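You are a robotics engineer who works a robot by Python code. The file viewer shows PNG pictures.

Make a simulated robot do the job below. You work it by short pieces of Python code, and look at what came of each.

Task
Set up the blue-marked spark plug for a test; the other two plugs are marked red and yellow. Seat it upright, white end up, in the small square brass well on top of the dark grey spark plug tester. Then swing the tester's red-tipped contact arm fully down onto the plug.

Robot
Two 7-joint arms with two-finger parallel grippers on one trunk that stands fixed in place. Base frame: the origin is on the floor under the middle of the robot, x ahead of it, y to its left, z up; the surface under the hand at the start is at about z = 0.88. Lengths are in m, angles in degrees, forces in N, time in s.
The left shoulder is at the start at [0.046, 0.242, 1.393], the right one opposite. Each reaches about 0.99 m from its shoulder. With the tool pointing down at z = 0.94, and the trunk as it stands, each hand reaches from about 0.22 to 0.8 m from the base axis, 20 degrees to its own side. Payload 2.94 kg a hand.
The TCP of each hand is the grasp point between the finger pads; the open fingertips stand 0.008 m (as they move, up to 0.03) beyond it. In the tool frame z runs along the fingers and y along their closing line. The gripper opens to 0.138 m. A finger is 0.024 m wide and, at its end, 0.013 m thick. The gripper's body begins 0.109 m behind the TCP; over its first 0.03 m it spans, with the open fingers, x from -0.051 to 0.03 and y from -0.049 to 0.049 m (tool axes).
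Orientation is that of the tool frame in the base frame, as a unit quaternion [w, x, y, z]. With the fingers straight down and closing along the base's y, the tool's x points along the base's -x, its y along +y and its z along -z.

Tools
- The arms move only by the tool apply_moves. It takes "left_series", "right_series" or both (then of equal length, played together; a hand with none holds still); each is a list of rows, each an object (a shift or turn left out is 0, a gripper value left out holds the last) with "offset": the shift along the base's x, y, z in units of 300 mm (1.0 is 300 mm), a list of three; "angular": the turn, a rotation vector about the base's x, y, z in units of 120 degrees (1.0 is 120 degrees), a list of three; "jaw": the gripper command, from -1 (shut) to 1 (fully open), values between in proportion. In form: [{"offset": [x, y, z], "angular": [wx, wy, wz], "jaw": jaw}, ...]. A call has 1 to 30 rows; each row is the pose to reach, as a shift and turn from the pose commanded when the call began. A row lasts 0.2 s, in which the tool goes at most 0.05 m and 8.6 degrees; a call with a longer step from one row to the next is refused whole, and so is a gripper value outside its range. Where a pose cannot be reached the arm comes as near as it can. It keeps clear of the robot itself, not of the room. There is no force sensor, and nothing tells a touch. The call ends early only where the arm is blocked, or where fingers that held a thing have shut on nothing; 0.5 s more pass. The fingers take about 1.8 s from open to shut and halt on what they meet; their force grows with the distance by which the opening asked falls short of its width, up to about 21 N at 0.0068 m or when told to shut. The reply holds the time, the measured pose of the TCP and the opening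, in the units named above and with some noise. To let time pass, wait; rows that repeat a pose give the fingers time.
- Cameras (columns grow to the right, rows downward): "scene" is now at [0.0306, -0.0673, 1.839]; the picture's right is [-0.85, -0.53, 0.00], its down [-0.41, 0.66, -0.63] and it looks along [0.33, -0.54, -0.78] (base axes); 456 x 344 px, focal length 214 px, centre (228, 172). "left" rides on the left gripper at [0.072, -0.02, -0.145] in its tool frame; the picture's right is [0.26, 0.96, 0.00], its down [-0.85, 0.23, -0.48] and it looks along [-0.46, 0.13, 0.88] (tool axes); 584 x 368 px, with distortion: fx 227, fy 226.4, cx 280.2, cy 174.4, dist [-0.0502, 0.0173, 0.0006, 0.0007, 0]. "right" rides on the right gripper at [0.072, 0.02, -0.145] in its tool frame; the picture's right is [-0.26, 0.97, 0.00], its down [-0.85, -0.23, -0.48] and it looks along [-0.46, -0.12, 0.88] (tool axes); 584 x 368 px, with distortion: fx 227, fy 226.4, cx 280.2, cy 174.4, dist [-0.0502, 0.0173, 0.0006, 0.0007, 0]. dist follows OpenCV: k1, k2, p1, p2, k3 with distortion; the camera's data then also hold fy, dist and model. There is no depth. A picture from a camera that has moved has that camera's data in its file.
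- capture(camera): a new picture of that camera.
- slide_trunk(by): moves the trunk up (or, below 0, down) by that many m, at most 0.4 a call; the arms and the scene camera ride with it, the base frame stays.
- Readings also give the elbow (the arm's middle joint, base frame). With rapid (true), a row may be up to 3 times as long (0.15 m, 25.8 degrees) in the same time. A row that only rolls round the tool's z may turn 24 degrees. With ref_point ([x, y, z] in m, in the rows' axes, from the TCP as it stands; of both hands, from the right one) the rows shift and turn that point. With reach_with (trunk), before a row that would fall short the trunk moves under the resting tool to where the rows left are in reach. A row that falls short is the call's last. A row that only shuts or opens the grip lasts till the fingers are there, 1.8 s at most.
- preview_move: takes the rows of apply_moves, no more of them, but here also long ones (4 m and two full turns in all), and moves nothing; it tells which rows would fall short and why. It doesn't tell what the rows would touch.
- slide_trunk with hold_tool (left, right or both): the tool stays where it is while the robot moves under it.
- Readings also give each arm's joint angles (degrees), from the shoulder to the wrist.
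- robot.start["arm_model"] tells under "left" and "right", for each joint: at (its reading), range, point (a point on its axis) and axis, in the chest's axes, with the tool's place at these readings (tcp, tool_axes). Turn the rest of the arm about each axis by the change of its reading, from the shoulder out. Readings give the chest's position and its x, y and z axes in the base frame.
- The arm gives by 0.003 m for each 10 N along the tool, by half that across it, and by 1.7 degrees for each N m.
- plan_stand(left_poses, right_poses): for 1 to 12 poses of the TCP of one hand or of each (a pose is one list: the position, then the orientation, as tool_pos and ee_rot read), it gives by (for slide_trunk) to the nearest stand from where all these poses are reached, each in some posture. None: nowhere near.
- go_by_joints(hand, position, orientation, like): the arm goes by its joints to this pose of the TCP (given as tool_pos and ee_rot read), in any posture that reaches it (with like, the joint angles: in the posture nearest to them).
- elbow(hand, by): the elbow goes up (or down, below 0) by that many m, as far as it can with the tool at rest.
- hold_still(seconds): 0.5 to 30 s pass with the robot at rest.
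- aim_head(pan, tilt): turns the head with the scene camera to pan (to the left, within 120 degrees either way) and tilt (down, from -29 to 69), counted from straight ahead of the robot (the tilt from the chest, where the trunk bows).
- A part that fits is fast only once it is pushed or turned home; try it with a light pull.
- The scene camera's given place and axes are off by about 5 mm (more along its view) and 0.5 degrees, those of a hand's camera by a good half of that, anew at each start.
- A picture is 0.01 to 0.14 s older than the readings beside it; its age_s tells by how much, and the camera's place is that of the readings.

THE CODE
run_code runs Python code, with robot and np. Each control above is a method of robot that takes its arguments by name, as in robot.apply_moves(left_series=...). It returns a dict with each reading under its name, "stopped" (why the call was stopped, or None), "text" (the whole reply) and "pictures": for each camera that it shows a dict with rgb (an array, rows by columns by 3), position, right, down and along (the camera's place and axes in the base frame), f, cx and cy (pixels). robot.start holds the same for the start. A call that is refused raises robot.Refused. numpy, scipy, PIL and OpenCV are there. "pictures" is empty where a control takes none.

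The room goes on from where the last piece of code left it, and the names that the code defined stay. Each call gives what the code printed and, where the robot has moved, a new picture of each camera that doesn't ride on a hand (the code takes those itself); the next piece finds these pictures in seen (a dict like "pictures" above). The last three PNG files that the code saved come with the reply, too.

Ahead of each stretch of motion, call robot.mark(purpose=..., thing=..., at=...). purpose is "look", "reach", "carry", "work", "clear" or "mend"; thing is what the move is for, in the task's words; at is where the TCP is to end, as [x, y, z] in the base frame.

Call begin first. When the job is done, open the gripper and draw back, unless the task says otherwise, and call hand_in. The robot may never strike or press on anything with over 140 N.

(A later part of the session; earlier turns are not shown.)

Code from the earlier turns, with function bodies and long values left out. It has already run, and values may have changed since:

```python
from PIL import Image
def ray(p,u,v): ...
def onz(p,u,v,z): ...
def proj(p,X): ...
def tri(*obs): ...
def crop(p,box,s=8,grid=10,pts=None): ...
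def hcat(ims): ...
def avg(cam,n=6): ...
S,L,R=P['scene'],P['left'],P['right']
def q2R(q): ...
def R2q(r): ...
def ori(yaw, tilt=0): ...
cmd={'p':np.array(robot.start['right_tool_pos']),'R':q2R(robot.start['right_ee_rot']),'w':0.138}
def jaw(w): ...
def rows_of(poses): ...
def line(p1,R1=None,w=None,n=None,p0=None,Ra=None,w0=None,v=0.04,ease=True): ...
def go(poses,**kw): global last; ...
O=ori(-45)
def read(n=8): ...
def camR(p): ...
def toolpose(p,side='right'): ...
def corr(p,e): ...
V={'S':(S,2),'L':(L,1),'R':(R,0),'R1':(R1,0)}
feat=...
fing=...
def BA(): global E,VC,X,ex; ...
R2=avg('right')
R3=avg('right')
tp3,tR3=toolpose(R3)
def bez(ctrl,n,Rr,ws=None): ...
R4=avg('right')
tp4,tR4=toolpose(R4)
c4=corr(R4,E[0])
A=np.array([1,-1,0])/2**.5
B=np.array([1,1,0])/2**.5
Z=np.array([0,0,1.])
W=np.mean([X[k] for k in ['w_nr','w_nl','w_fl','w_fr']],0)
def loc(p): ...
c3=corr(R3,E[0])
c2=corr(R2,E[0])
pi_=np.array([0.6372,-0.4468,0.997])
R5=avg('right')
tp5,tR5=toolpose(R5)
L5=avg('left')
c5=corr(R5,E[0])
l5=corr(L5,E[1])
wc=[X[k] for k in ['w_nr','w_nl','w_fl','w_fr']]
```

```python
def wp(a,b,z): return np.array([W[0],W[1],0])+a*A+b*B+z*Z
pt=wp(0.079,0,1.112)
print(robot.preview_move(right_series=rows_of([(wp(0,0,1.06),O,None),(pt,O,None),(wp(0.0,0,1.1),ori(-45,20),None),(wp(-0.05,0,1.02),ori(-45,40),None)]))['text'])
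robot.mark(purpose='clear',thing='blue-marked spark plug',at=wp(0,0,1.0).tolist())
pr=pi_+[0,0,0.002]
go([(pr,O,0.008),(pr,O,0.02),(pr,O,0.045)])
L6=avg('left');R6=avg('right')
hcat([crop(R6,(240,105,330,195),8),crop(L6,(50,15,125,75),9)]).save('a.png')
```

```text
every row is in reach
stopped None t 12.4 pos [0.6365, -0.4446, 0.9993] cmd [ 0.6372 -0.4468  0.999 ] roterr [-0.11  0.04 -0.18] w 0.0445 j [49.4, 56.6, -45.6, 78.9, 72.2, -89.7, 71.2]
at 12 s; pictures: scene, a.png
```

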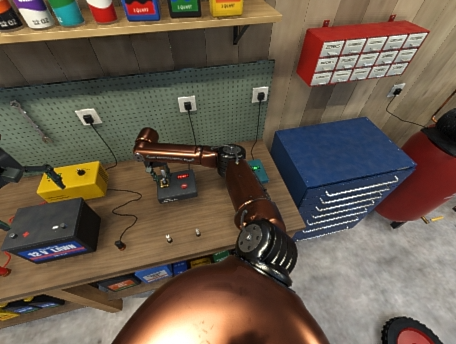

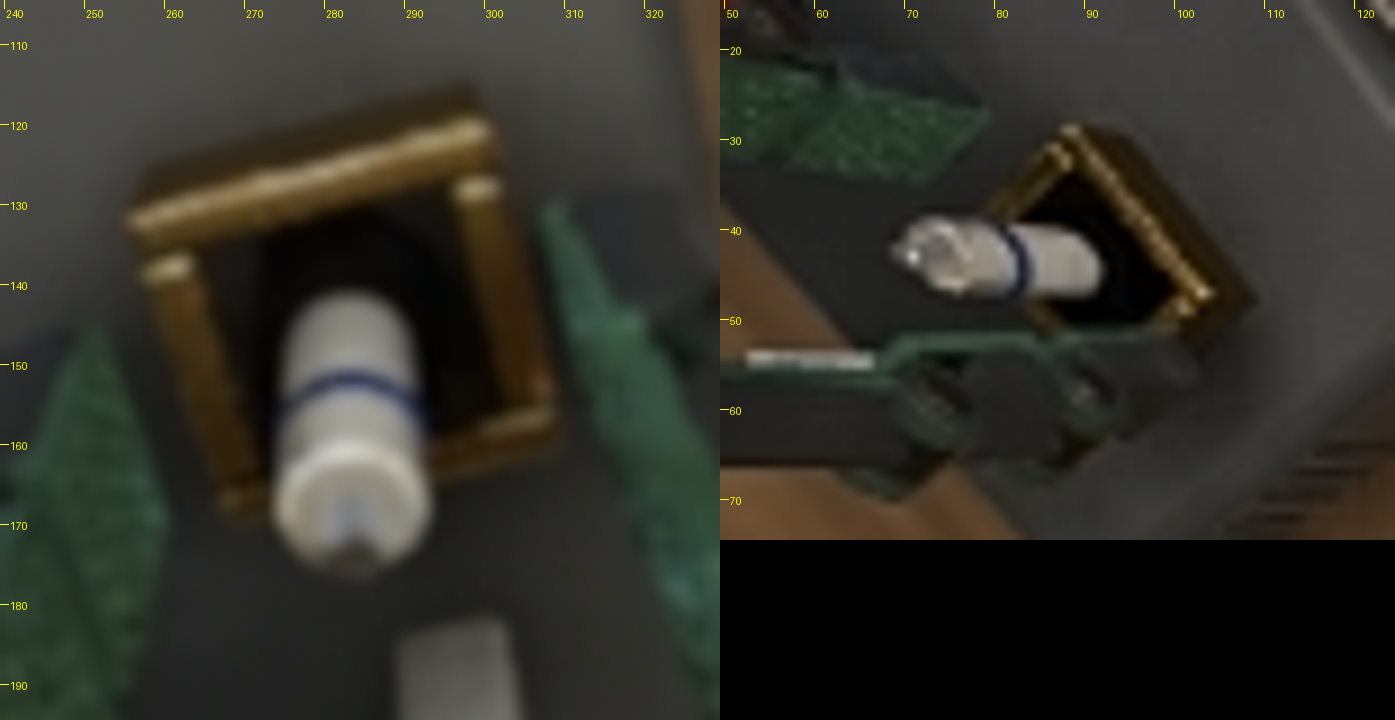

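```python
c6=corr(R6,E[0]);l6=corr(L6,E[1])
T,e=tri((c6,283.7,173.7),(l6,70.5,42.3));print('terminal',loc(T),e,loc(toolpose(R6)[0]))
robot.mark(purpose='reach',thing='red-tipped contact arm',at=pt.tolist())
go(bez([pr,wp(0,0,1.08),wp(0.01,0,1.12),pt],8,O))
L7=avg('left');R7=avg('right');S7=avg('scene')
c7=corr(R7,E[0]);l7=corr(L7,E[1]);tp7,tR7=toolpose(R7);print(loc(tp7))
crop(c7,(0,0,584,368),2,50).save('a.png')
crop(c7,(225,70,335,200),8,pts=proj(c7,[X['tip'],X['b_r'],X['b_l'],X['hinge_r']])).save('b.png')
crop(l7,(0,20,120,90),10).save('c.png')
```

```text
terminal [ 0.0024 -0.0002  0.9997] [0.0011, 0.0011] [-0.0014  0.0014  0.9995]
stopped None t 14.5 pos [0.6917, -0.5027, 1.112] cmd [ 0.693  -0.5026  1.112 ] roterr [ 0.    0.   -0.03] w 0.0445 j [65.1, 54.4, -46.2, 56.7, 74.8, -97.3, 56.5]
[ 0.0784 -0.0011  1.1119]
at 15 s; pictures: scene, a.png, b.png, c.png
```

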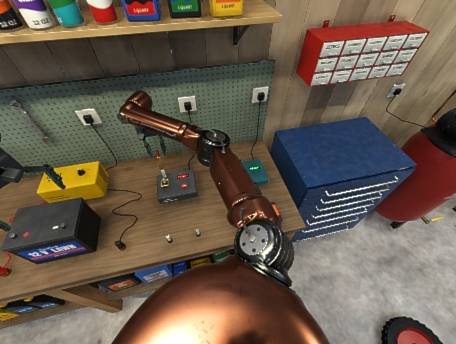

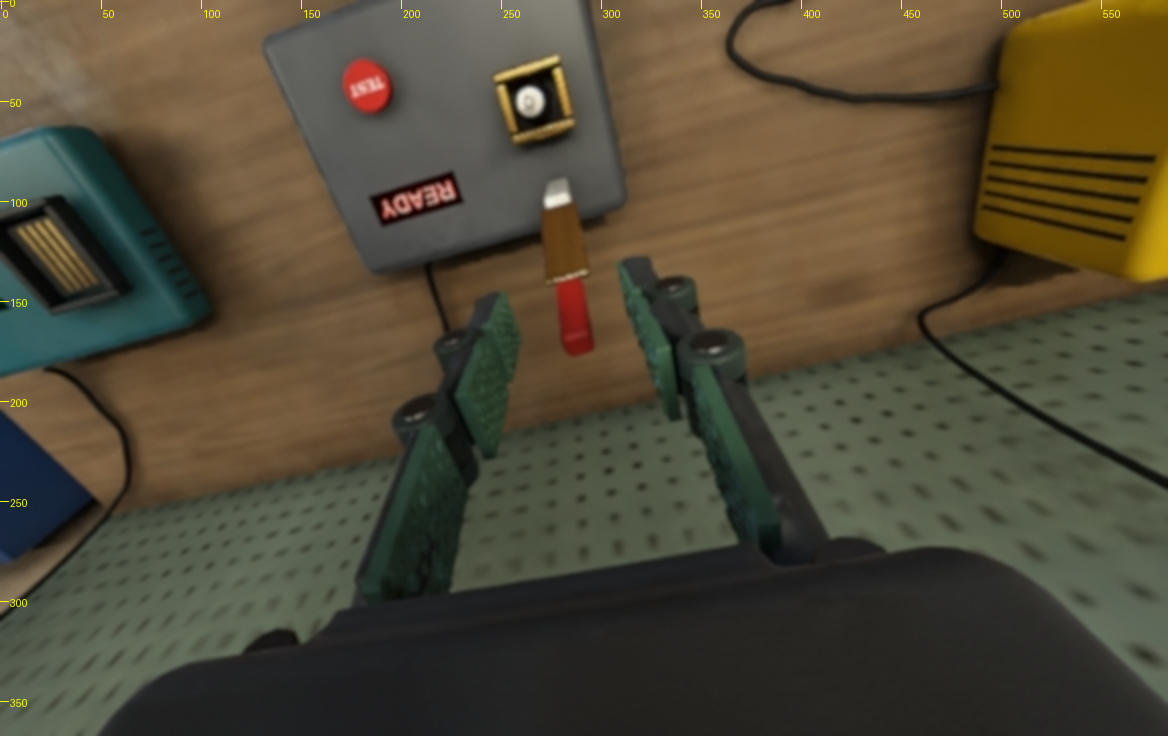

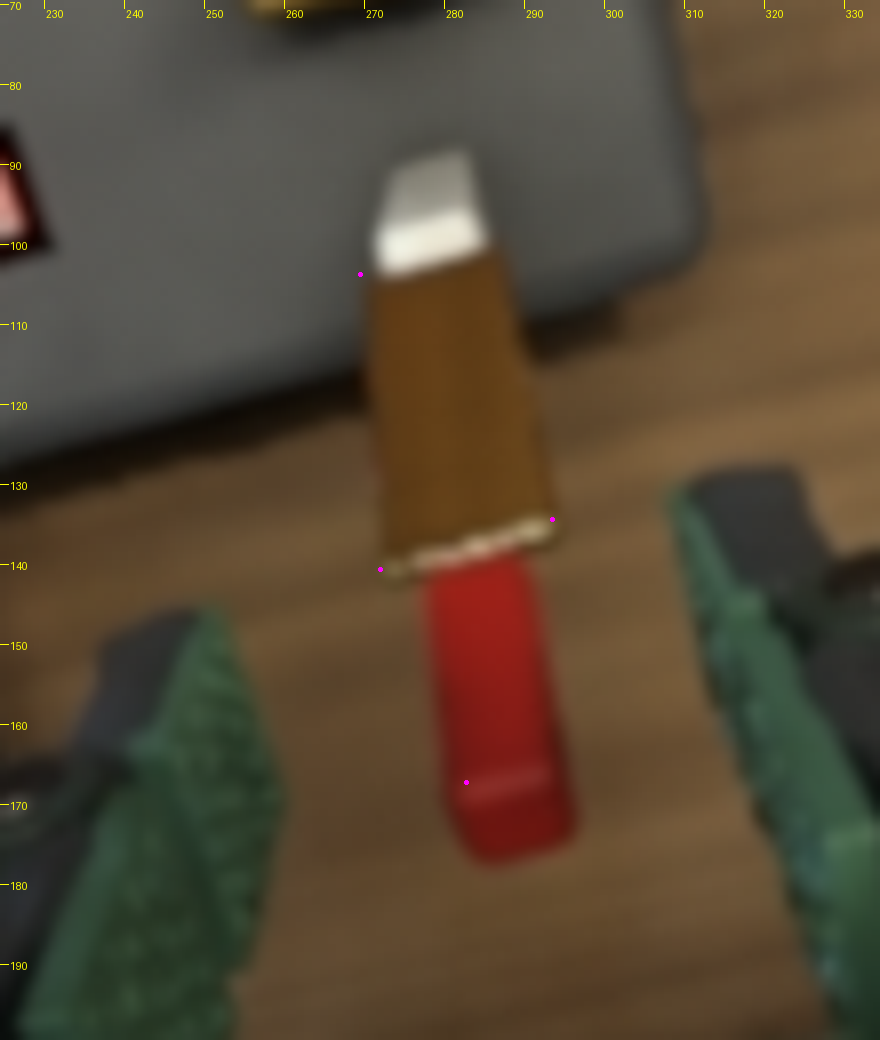

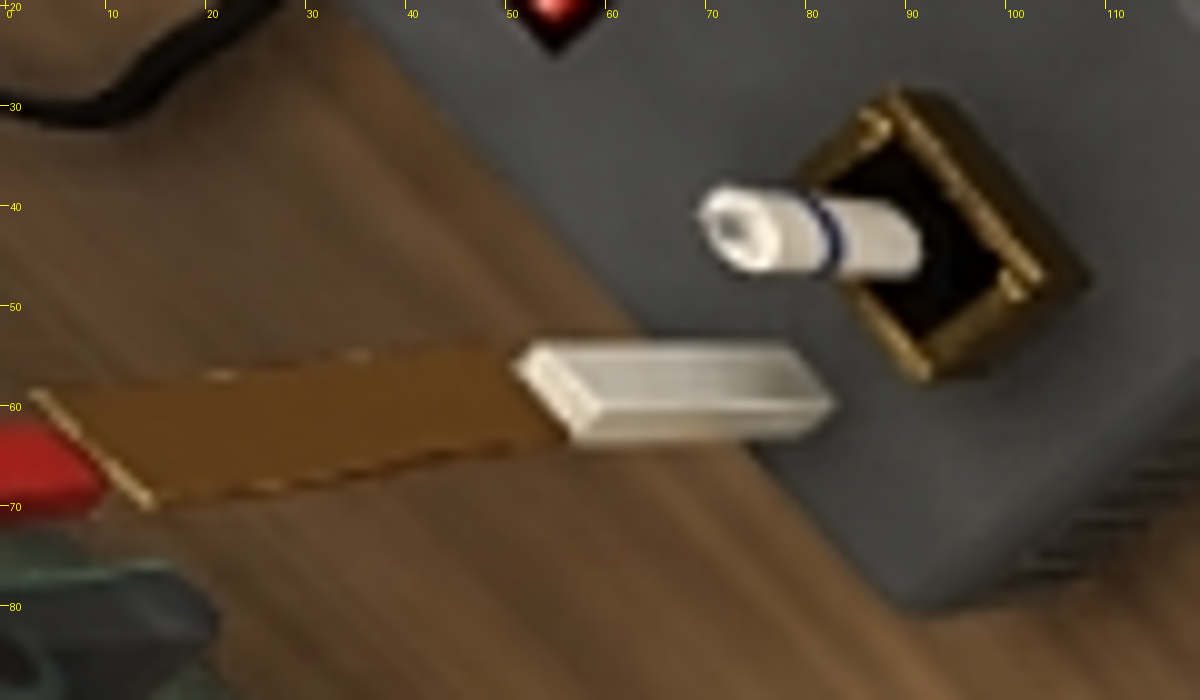

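```python
def onb(p,u,v,b):
    o,d=ray(p,u,v);return o+d*(b-(o-W)@B)/(d@B)
def tl_(*o):
    x,e=tri(*o);return loc(x),e
print('tip end',tl_((c7,288,172.3),(VC['R'],328,265.5),(VC['S'],156.3,150)))
print('tip end',tl_((c7,288,172.3),(VC['R'],328,265.5)), loc(onb(VC['R'],328,265.5,0.0005)))
print('post top near r',tl_((c7,271.3,98.3),(l7,53.3,53.8),(VC['R4'],291,196)))
print('post top near l',tl_((c7,283.8,95.3),(l7,59.6,60.3)))
print('post top far r',tl_((c7,271.8,104.2),(l7,51,56.2),(VC['R4'],292,203.5)))
print('post top far l',tl_((c7,285.6,100.6),(l7,57.3,63.7)))
print('post bot near l',tl_((c7,282.8,87.8),(l7,83.2,59.8),(c6,302.5,181.3)))
print('post bot far l',loc(onb(l7,79,63.4,0.007)))
print('brass r',tl_((c7,272.3,141),(l7,2.8,58.7),(VC['R4'],298.5,278.5)))
print('brass l',tl_((c7,293.8,135.3),(l7,14.8,70),(VC['R4'],324.6,273.5)))
for uv in [(56,63.5),(45,65),(30,67.5),(15,70)]: print('strip edge',loc(onb(l7,*uv,0.0098)))
for uv in [(0,68.5),(10,67.8),(0,71.8),(8,71)]: print('red edge',loc(onb(l7,*uv,0.006)))
print('term',tl_((c6,283.7,173.7),(l6,70.5,42.3),(c7,263.7,51.5)))
crop(c7,(235,20,300,85),12).save('a.png')
```

```text
tip end (array([ 0.0859, -0.0001,  1.1029]), [0.0018, 0.0016, 0.0016])
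tip end (array([0.086 , 0.0007, 1.1034]), [0.0015, 0.0015]) [0.0841 0.0005 1.1034]
post top near r (array([ 0.0483, -0.0063,  0.9977]), [0.0004, 0.0004, 0.0003])
post top near l (array([0.0485, 0.0072, 0.9977]), [0.001, 0.001])
post top far r (array([ 0.0551, -0.0067,  0.9989]), [0.0006, 0.0008, 0.0006])
post top far l (array([0.0547, 0.0089, 1.0006]), [0.0003, 0.0003])
post bot near l (array([0.0478, 0.0079, 0.9405]), [0.0006, 0.001, 0.0012])
post bot far l [0.0613 0.007  0.9403]
brass r (array([ 0.072 , -0.0095,  1.0682]), [0.0006, 0.001, 0.0004])
brass l (array([0.0717, 0.0096, 1.0683]), [0.0007, 0.001, 0.0003])
strip edge [0.0527 0.0098 1.0056]
strip edge [0.0565 0.0098 1.0255]
strip edge [0.0631 0.0098 1.0489]
strip edge [0.0693 0.0098 1.0697]
red edge [0.0705 0.006  1.0871]
red edge [0.0691 0.006  1.0737]
red edge [0.0806 0.006  1.0821]
red edge [0.0791 0.006  1.0715]
term (array([ 0.0025, -0.0003,  0.9995]), [0.0012, 0.001, 0.0003])
at 15 s; pictures: a.png
```

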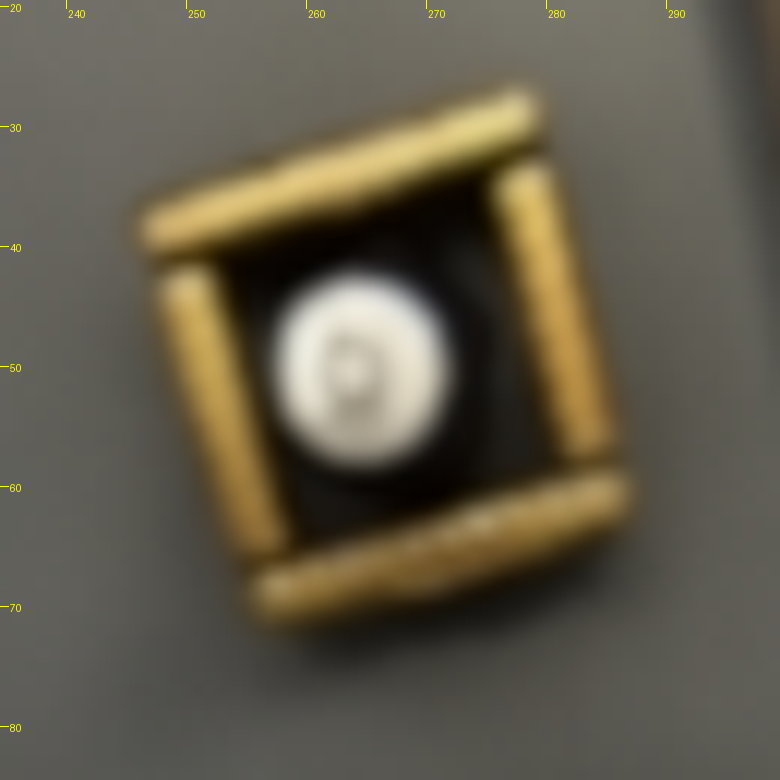

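```python
pt2=wp(0.0825,0.001,1.112)
go([(pt2,O,0.028),(pt2,O,0.008)])
R8=avg('right');L8=avg('left');tp8,tR8=toolpose(R8);print(loc(tp8))
hcat([crop(R8,(240,80,330,200),7),crop(L8,(0,30,90,95),7)]).save('a.png')
H=np.array([0.055,1.001]);P0=np.array([0.0825,1.0925])
def swing(th):
    t=np.radians(th);d=P0-H
    p=H+np.array([d[0]*np.cos(t)-d[1]*np.sin(t),d[0]*np.sin(t)+d[1]*np.cos(t)])
    Rr=ori(-45,min(th,104)*50/104)
    return (wp(p[0],0.0007,p[1])-Rr.apply([0,0,0.0195]),Rr,None)
ths=[97*(t*t*(3-2*t)) for t in np.arange(1,19)/18]
print(robot.preview_move(right_series=rows_of([swing(t) for t in ths+[107]]))['text'])
print([loc(swing(t)[0]) for t in (0,50,97,104)])
```

```text
stopped None t 15.9 pos [0.6963, -0.504, 1.1109] cmd [ 0.6962 -0.5044  1.112 ] roterr [ 0.09  0.21 -0.03] w 0.0122 j [65.9, 53.4, -46.6, 54.3, 74.4, -97.0, 55.3]
[0.082  0.0013 1.1111]
every row is in reach
[array([0.0825, 0.0007, 1.112 ]), array([-0.0054,  0.0007,  1.0987]), array([-0.0533,  0.0007,  1.0305]), array([-0.0554,  0.0007,  1.0181])]
at 16 s; pictures: scene, a.png
```

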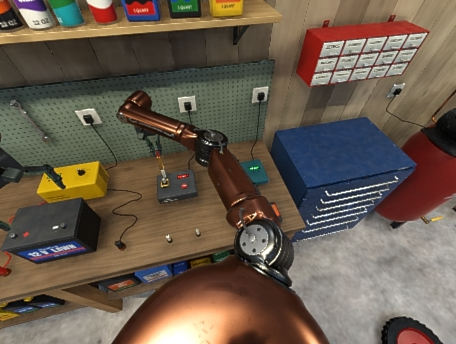

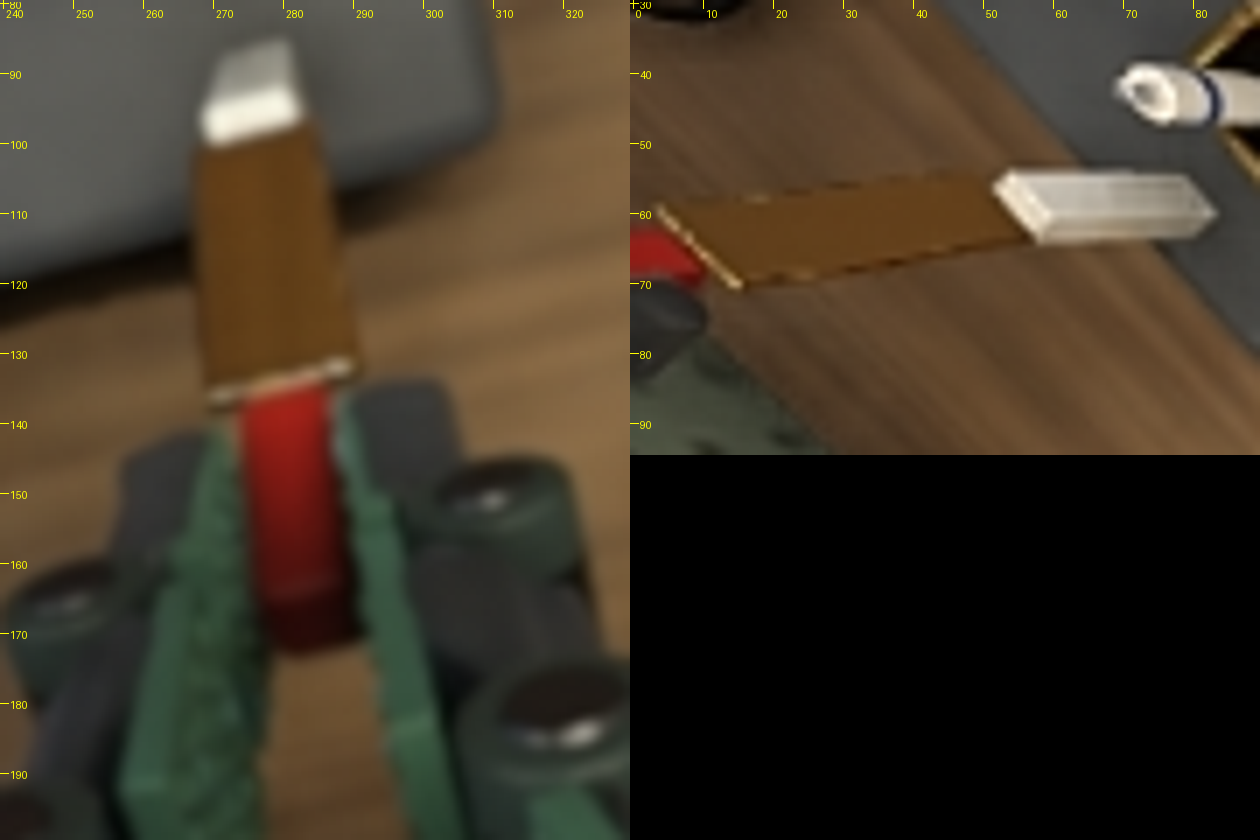

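```python
robot.mark(purpose='work',thing='red-tipped contact arm',at=swing(105)[0].tolist())
go([swing(t) for t in ths])
R9=avg('right');L9=avg('left');tp9,tR9=toolpose(R9);print(loc(tp9),loc(cmd['p']))
c9=corr(R9,E[0]);l9=corr(L9,E[1])
crop(c9,(0,0,584,368),2,50).save('a.png')
crop(c9,(220,50,340,200),7).save('b.png')
crop(l9,(20,0,140,90),10).save('c.png')
```

```text
stopped None t 20.1 pos [0.6027, -0.412, 1.0321] cmd [ 0.5999 -0.4085  1.0305] roterr [-0.31 -0.25 -0.32] w 0.0122 j [40.1, 61.2, -62.4, 114.8, 17.9, -93.7, 108.7]
[-0.0483  0.0018  1.032 ] [-0.0533  0.0007  1.0305]
at 20 s; pictures: scene, a.png, b.png, c.png
```

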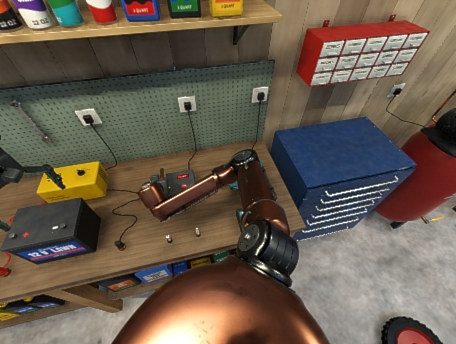

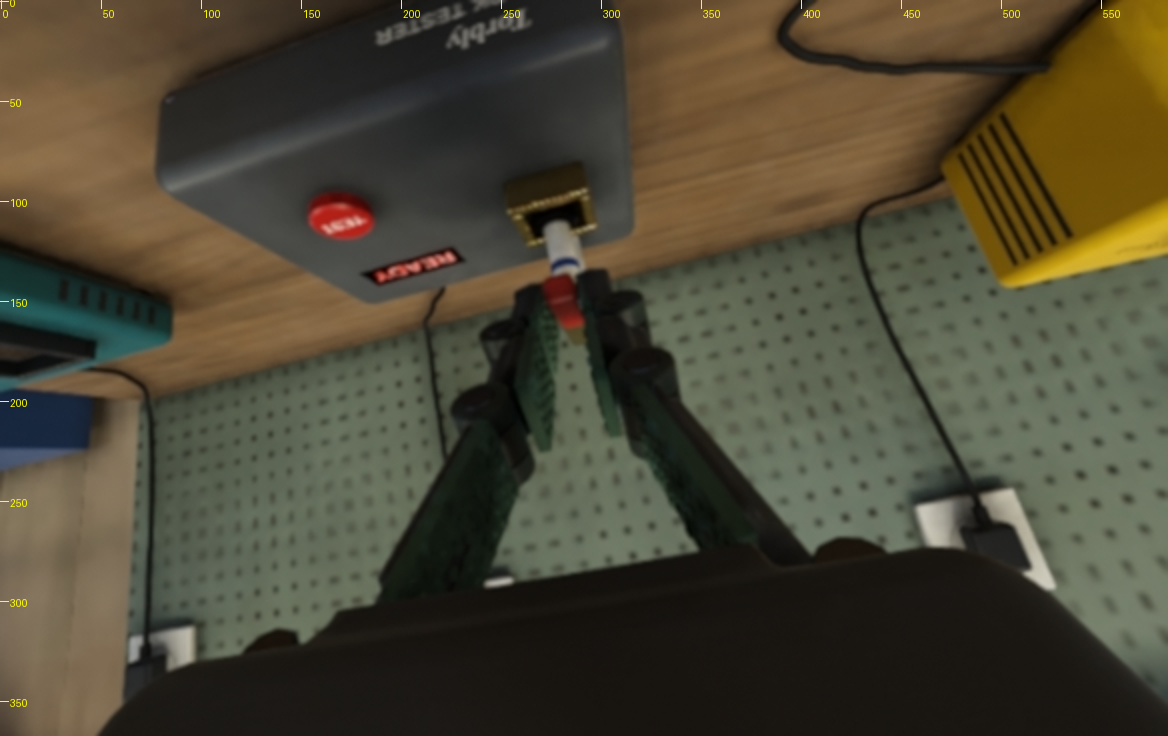

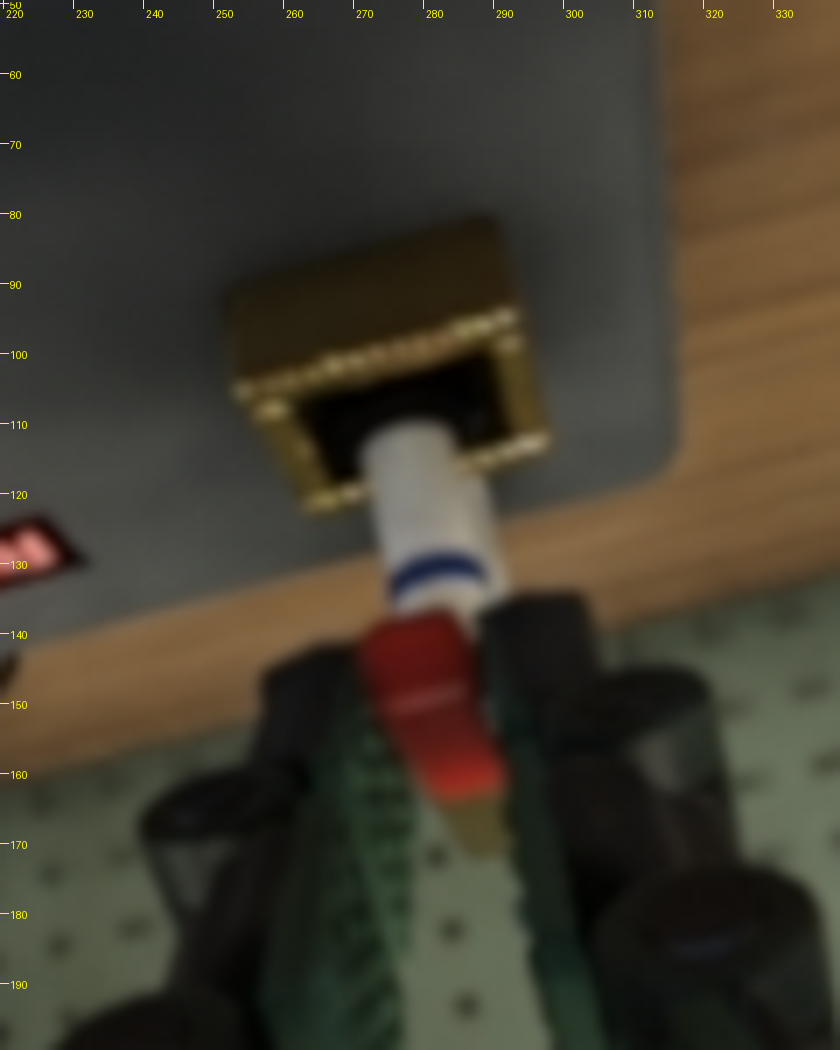

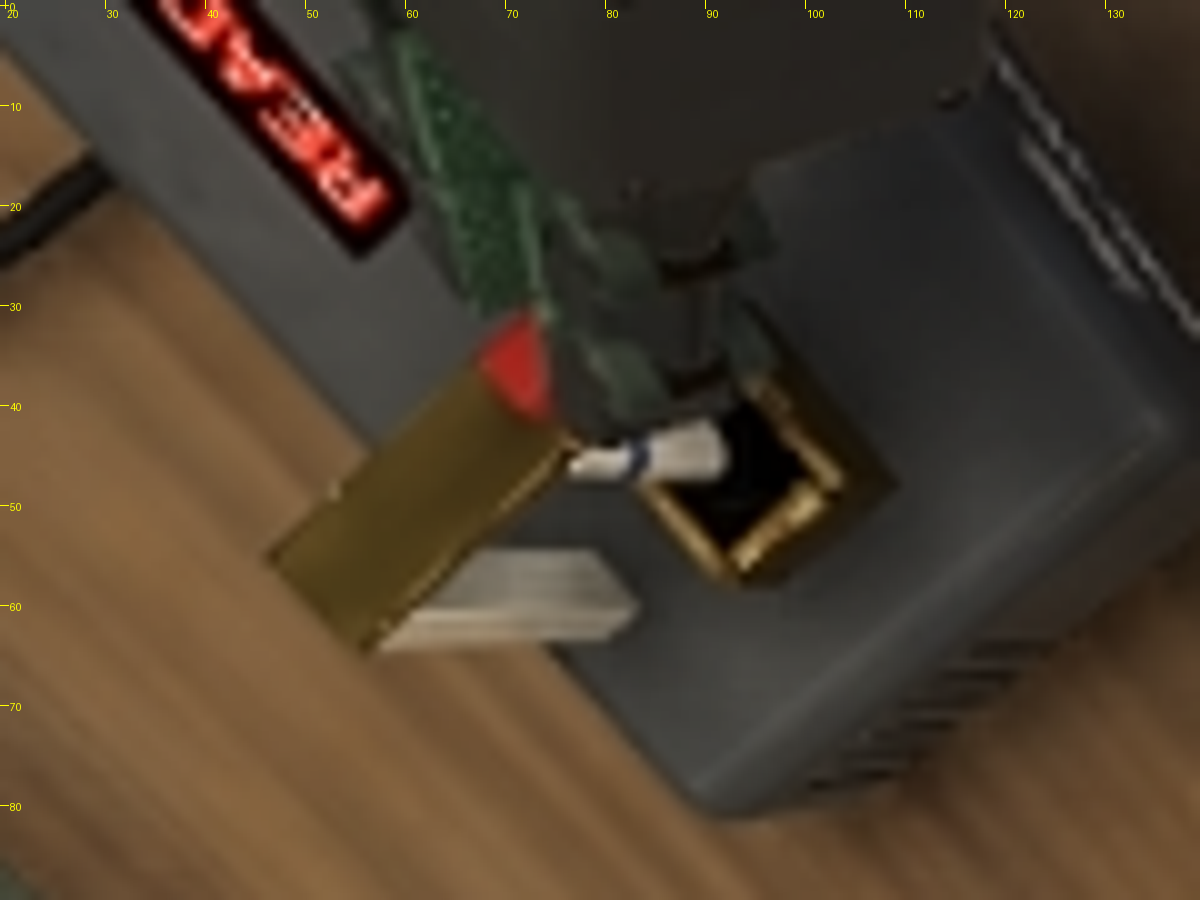

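```python
for n,uv,b in [('rear l',(55.8,64.7),0.0098),('rear r',(46,55.3),-0.0094),('front l',(76.5,43.5),0.0098),('front r',(67,35.3),-0.0094)]: print(n,loc(onb(l9,*uv,b)))
for n,uv,a in [('strip rear',(288.5,171.7),0.055),('red rear top',(286,162.8),-0.008),('red front top',(280.5,149.5),-0.047),('red front bot',(277.5,137),-0.047)]:
    o,d=ray(c9,*uv);print(n,loc(o+d*(a-(o-W)@A)/(d@A)))
print(proj(c9,wc))
```

```text
rear l [0.0579 0.0098 1.0047]
rear r [ 0.0592 -0.0094  1.005 ]
front l [-0.0122  0.0098  1.0114]
front r [-0.0052 -0.0094  1.0066]
strip rear [ 0.055  -0.0052  1.0071]
red rear top [-0.008   0.0002  1.0162]
red front top [-0.047   0.0021  1.018 ]
red front bot [-0.047   0.0018  1.0079]
[[249.9882 101.0289]
 [291.4707  90.1289]
 [296.3225 111.0657]
 [260.994  121.3496]]
at 20 s; pictures: none, as the robot has not moved
```

```python
go(line(wp(-0.0505,0.001,1.019),ori(-45,50),n=5))
R10=avg('right');L10=avg('left');tp10,tR10=toolpose(R10);print(loc(tp10),loc(cmd['p']),(tR10*cmd['R'].inv()).as_rotvec(degrees=True))
c10=corr(R10,E[0]);l10=corr(L10,E[1])
crop(c10,(220,50,340,200),7).save('b.png')
crop(l10,(20,0,140,90),10).save('c.png')
```

```text
stopped None t 21.5 pos [0.6014, -0.41, 1.024] cmd [ 0.6021 -0.4103  1.019 ] roterr [-0.31 -0.56 -0.22] w 0.0122 j [39.0, 59.9, -64.4, 113.7, 12.4, -93.9, 110.4]
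[-0.0519  0.0008  1.0249] [-0.0505  0.001   1.019 ] [-0.4319 -0.6263 -0.176 ]
at 22 s; pictures: scene, b.png, c.png
```

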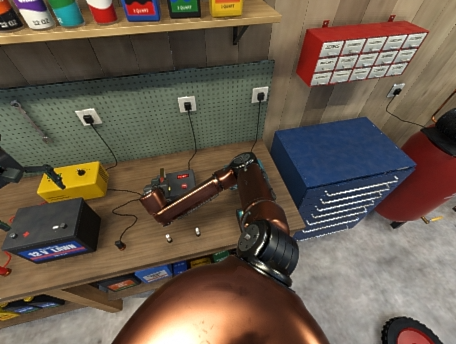

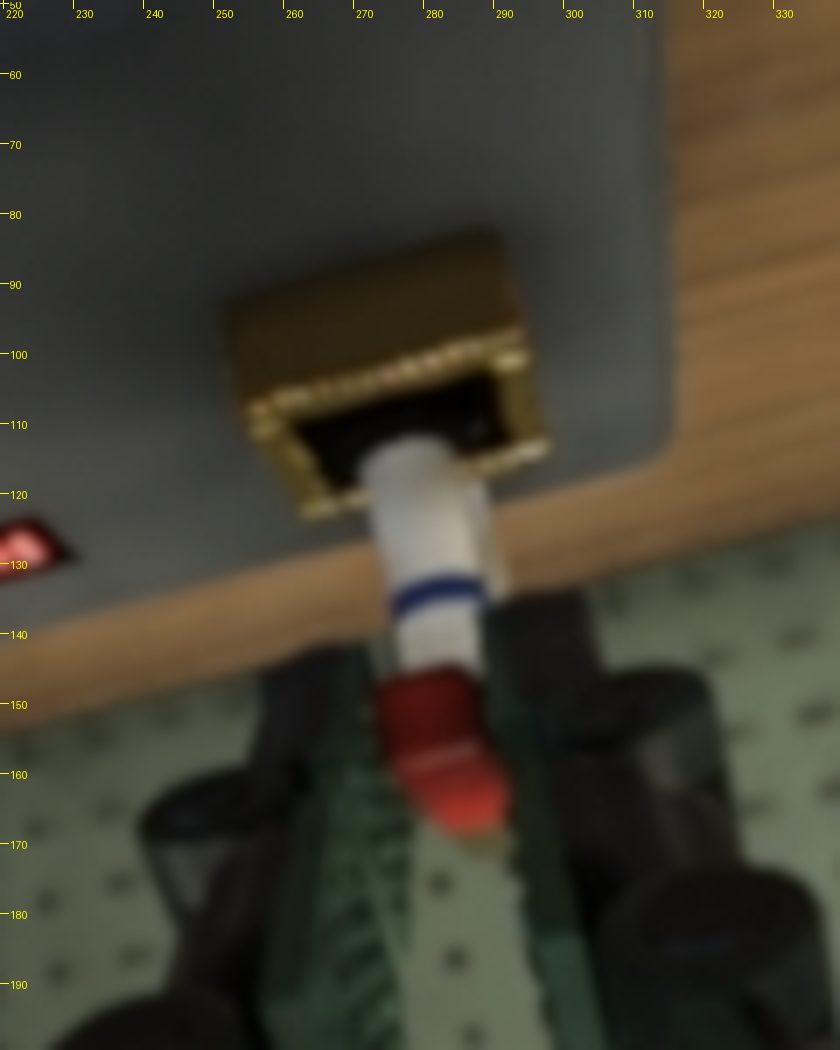

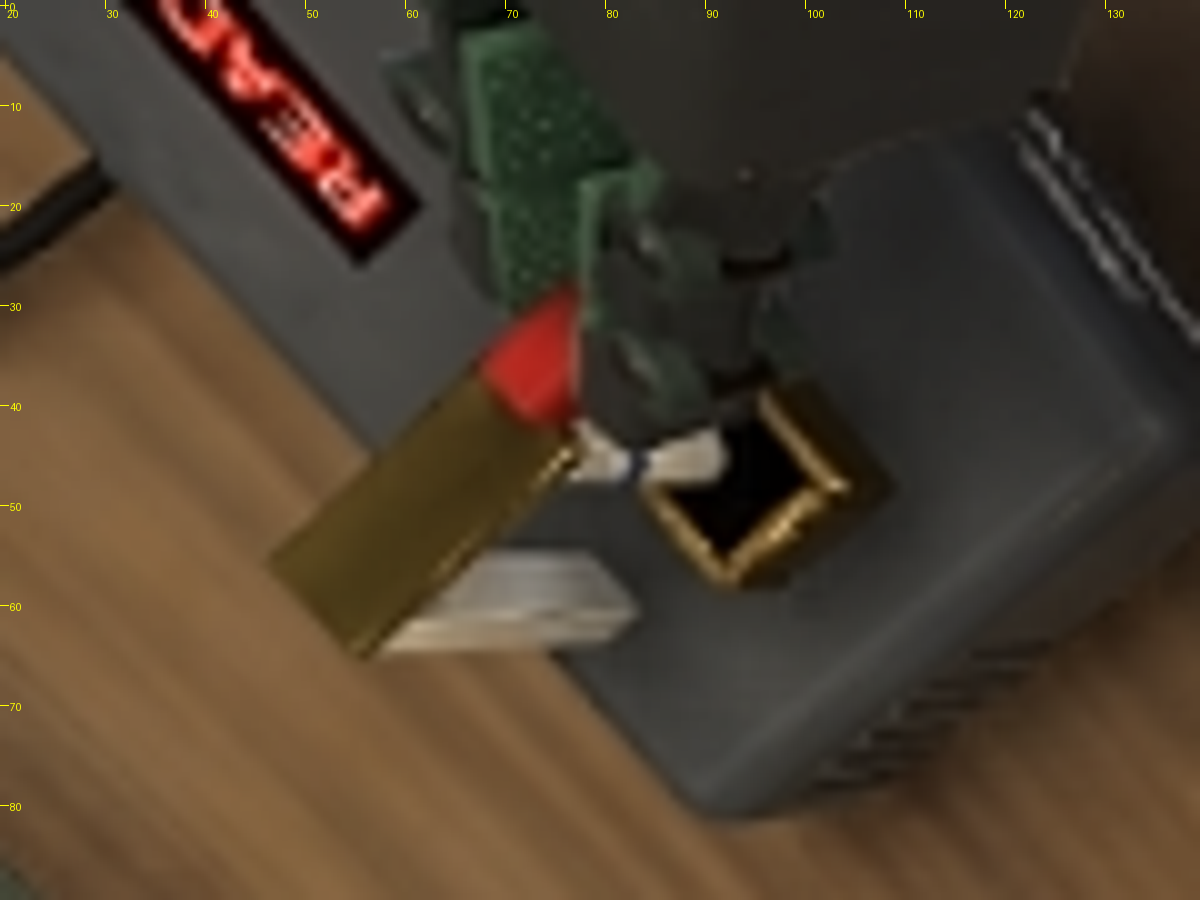

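```python
for n,uv,b in [('rear l',(55.9,65.3),0.0098),('rear r',(46,55.8),-0.0094),('front l',(77.5,43.3),0.0098),('front r',(67.3,35.8),-0.0094)]: print(n,loc(onb(l10,*uv,b)))
def ona(p,u,v,a):
    o,d=ray(p,u,v);return loc(o+d*(a-(o-W)@A)/(d@A))
for n,uv,a in [('strip rear',(288.5,172),0.057),('red rear top',(286.5,168),-0.008),('red front top',(282,157.3),-0.047),('red front bot',(279,145),-0.047),('band',(282,134),-0.005),('well near top',(274,102),-0.02),('well near bot',(271,86.5),-0.02)]:
    print(n,ona(c10,*uv,a))
print('band R6',ona(c6,283.5,151.7,-0.005),'well',ona(c6,278,125,-0.02))
print('red rear top tri',tl_((c10,286.5,168),(l10,70,39)))
print('band L',loc(onb(l6,83.3,45,0.007)))
```

```text
rear l [0.0582 0.0098 1.0024]
rear r [ 0.0589 -0.0094  1.0034]
front l [-0.0151  0.0098  1.0093]
front r [-0.006  -0.0094  1.0046]
strip rear [ 0.057  -0.0066  1.0061]
red rear top [-0.008  -0.0016  1.0158]
red front top [-0.047   0.0007  1.0162]
red front bot [-0.047   0.0004  1.0065]
band [-0.005   0.0008  0.9821]
well near top [-0.02    0.0013  0.9562]
well near bot [-0.02    0.0017  0.9401]
band R6 [-0.005   0.0025  0.9804] well [-0.02    0.0019  0.9575]
red rear top tri (array([-0.0136,  0.0002,  1.0165]), [0.0014, 0.0014])
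band L [-0.0041  0.007   0.9816]
at 22 s; pictures: none, as the robot has not moved
```

```python
pf=wp(-0.14,0.0,1.11)
robot.mark(purpose='clear',thing='red-tipped contact arm',at=pf.tolist())
Ot=ori(-45,50);q=wp(-0.0515,0.001,1.022)
go([(q,Ot,0.016),(q,Ot,0.045)]+line(pf,Ot,w=0.138,n=7,p0=q,w0=0.045))
R11=avg('right');L11=avg('left');S11=avg('scene')
c11=corr(R11,E[0]);l11=corr(L11,E[1])
u,v=proj(c11,wp(0,0,0.98))[0].astype(int)
crop(c11,(u-60,v-45,u+40,v+45),10).save('a.png')
crop(l11,(20,0,140,90),10).save('b.png')
hcat([crop(S,(0,130,290,290),3,0)]).save('s0.png')
im=Image.new('RGB',(1160,1280));im.paste(crop(S,(0,130,290,290),4,0),(0,0));im.paste(crop(S11,(0,130,290,290),4,0),(0,640));im.save('c.png')
import os;os.remove('s0.png')
```

```text
stopped None t 24.4 pos [0.5384, -0.3477, 1.1122] cmd [ 0.5381 -0.3478  1.11  ] roterr [ 0.17 -0.2  -0.31] w 0.1378 j [42.9, 59.3, -61.1, 132.1, 18.6, -114.2, 112.5]
at 24 s; pictures: scene, a.png, b.png, c.png
```

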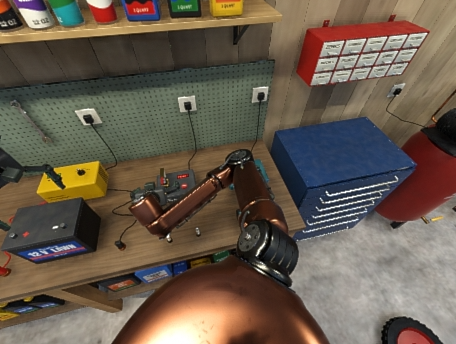

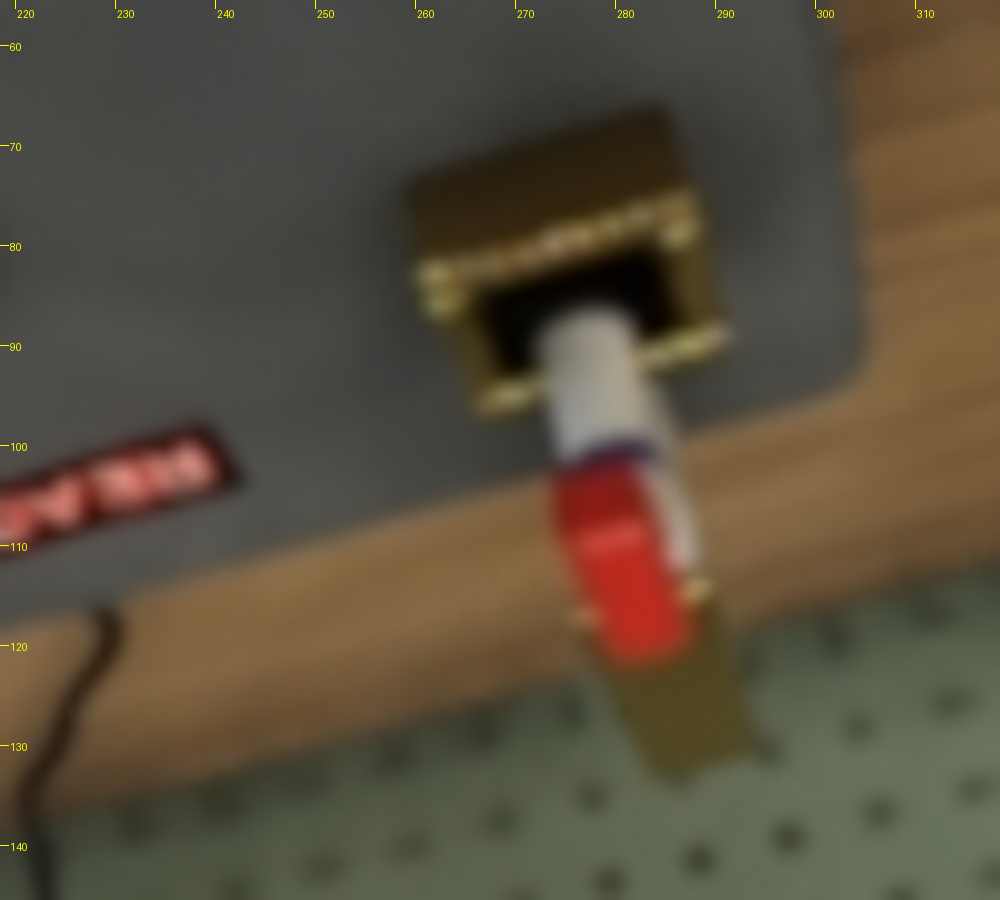

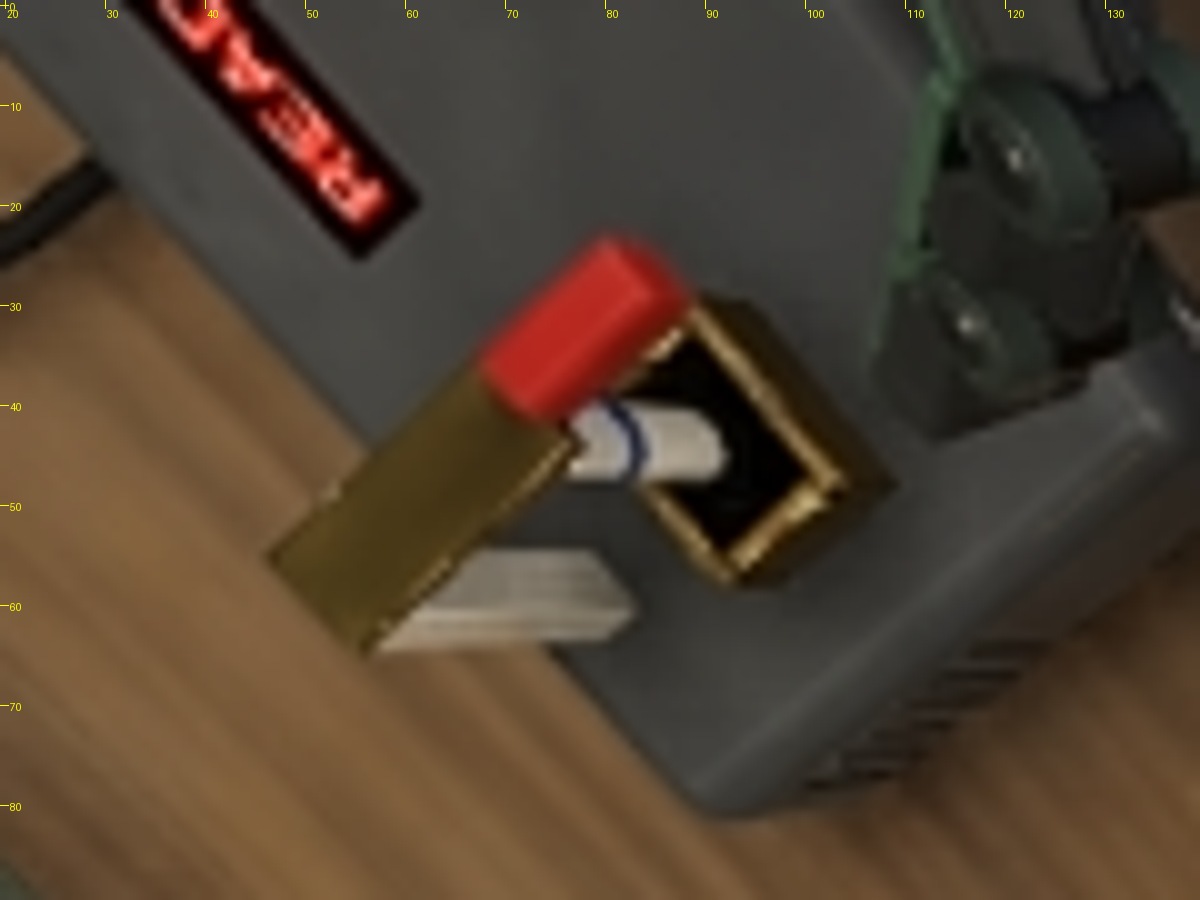

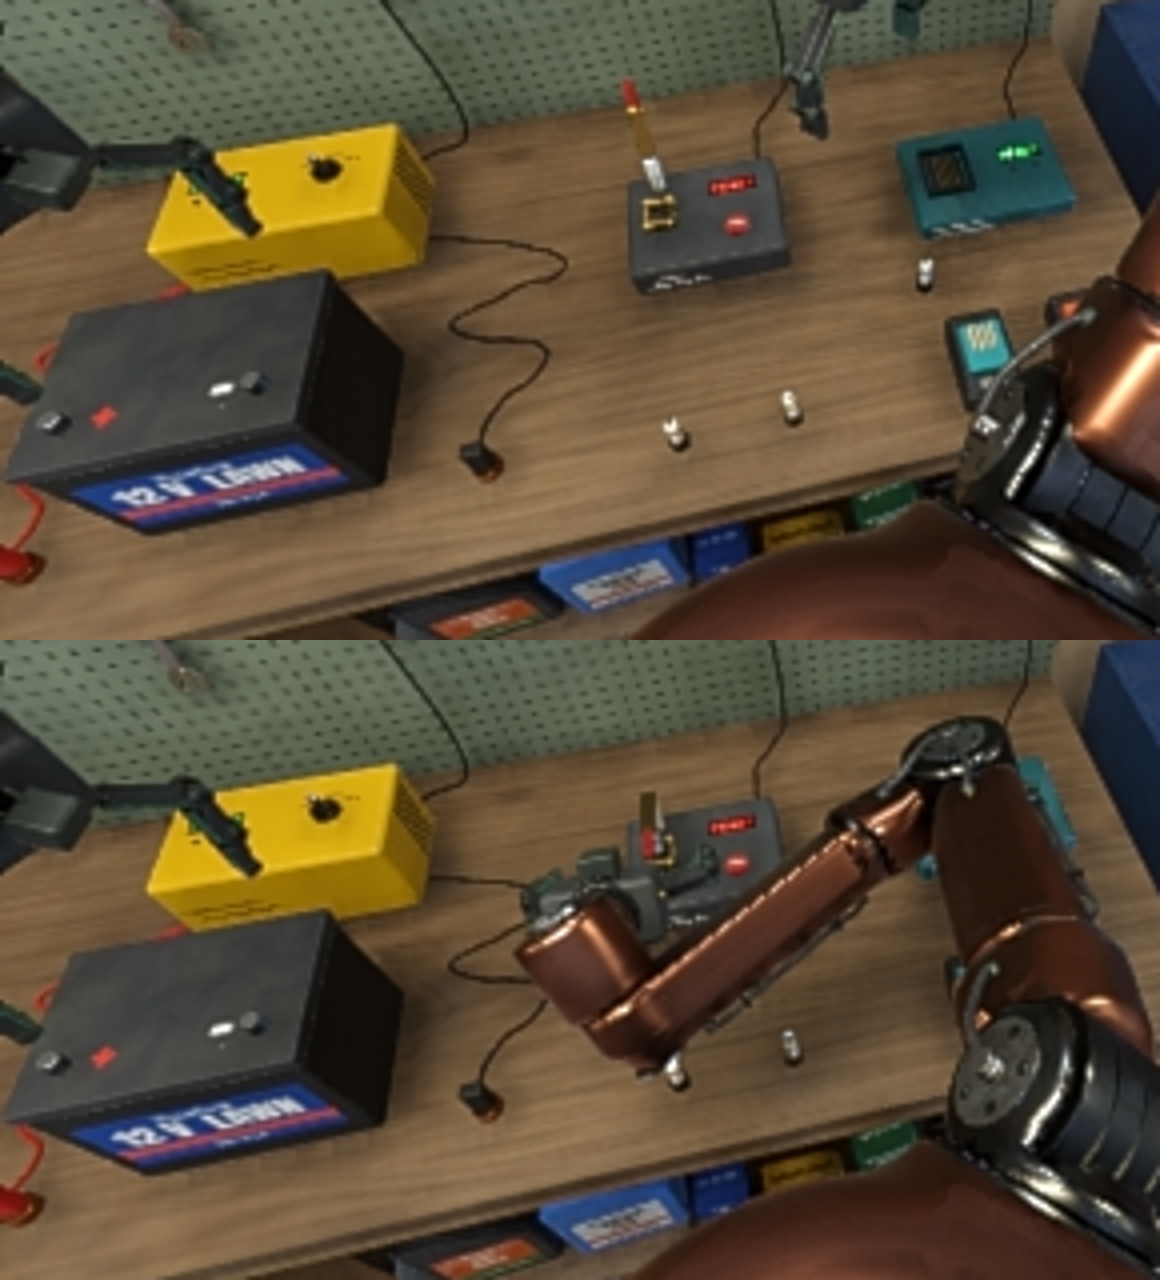

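Request:
hand_in()

```text
Handed in.
```

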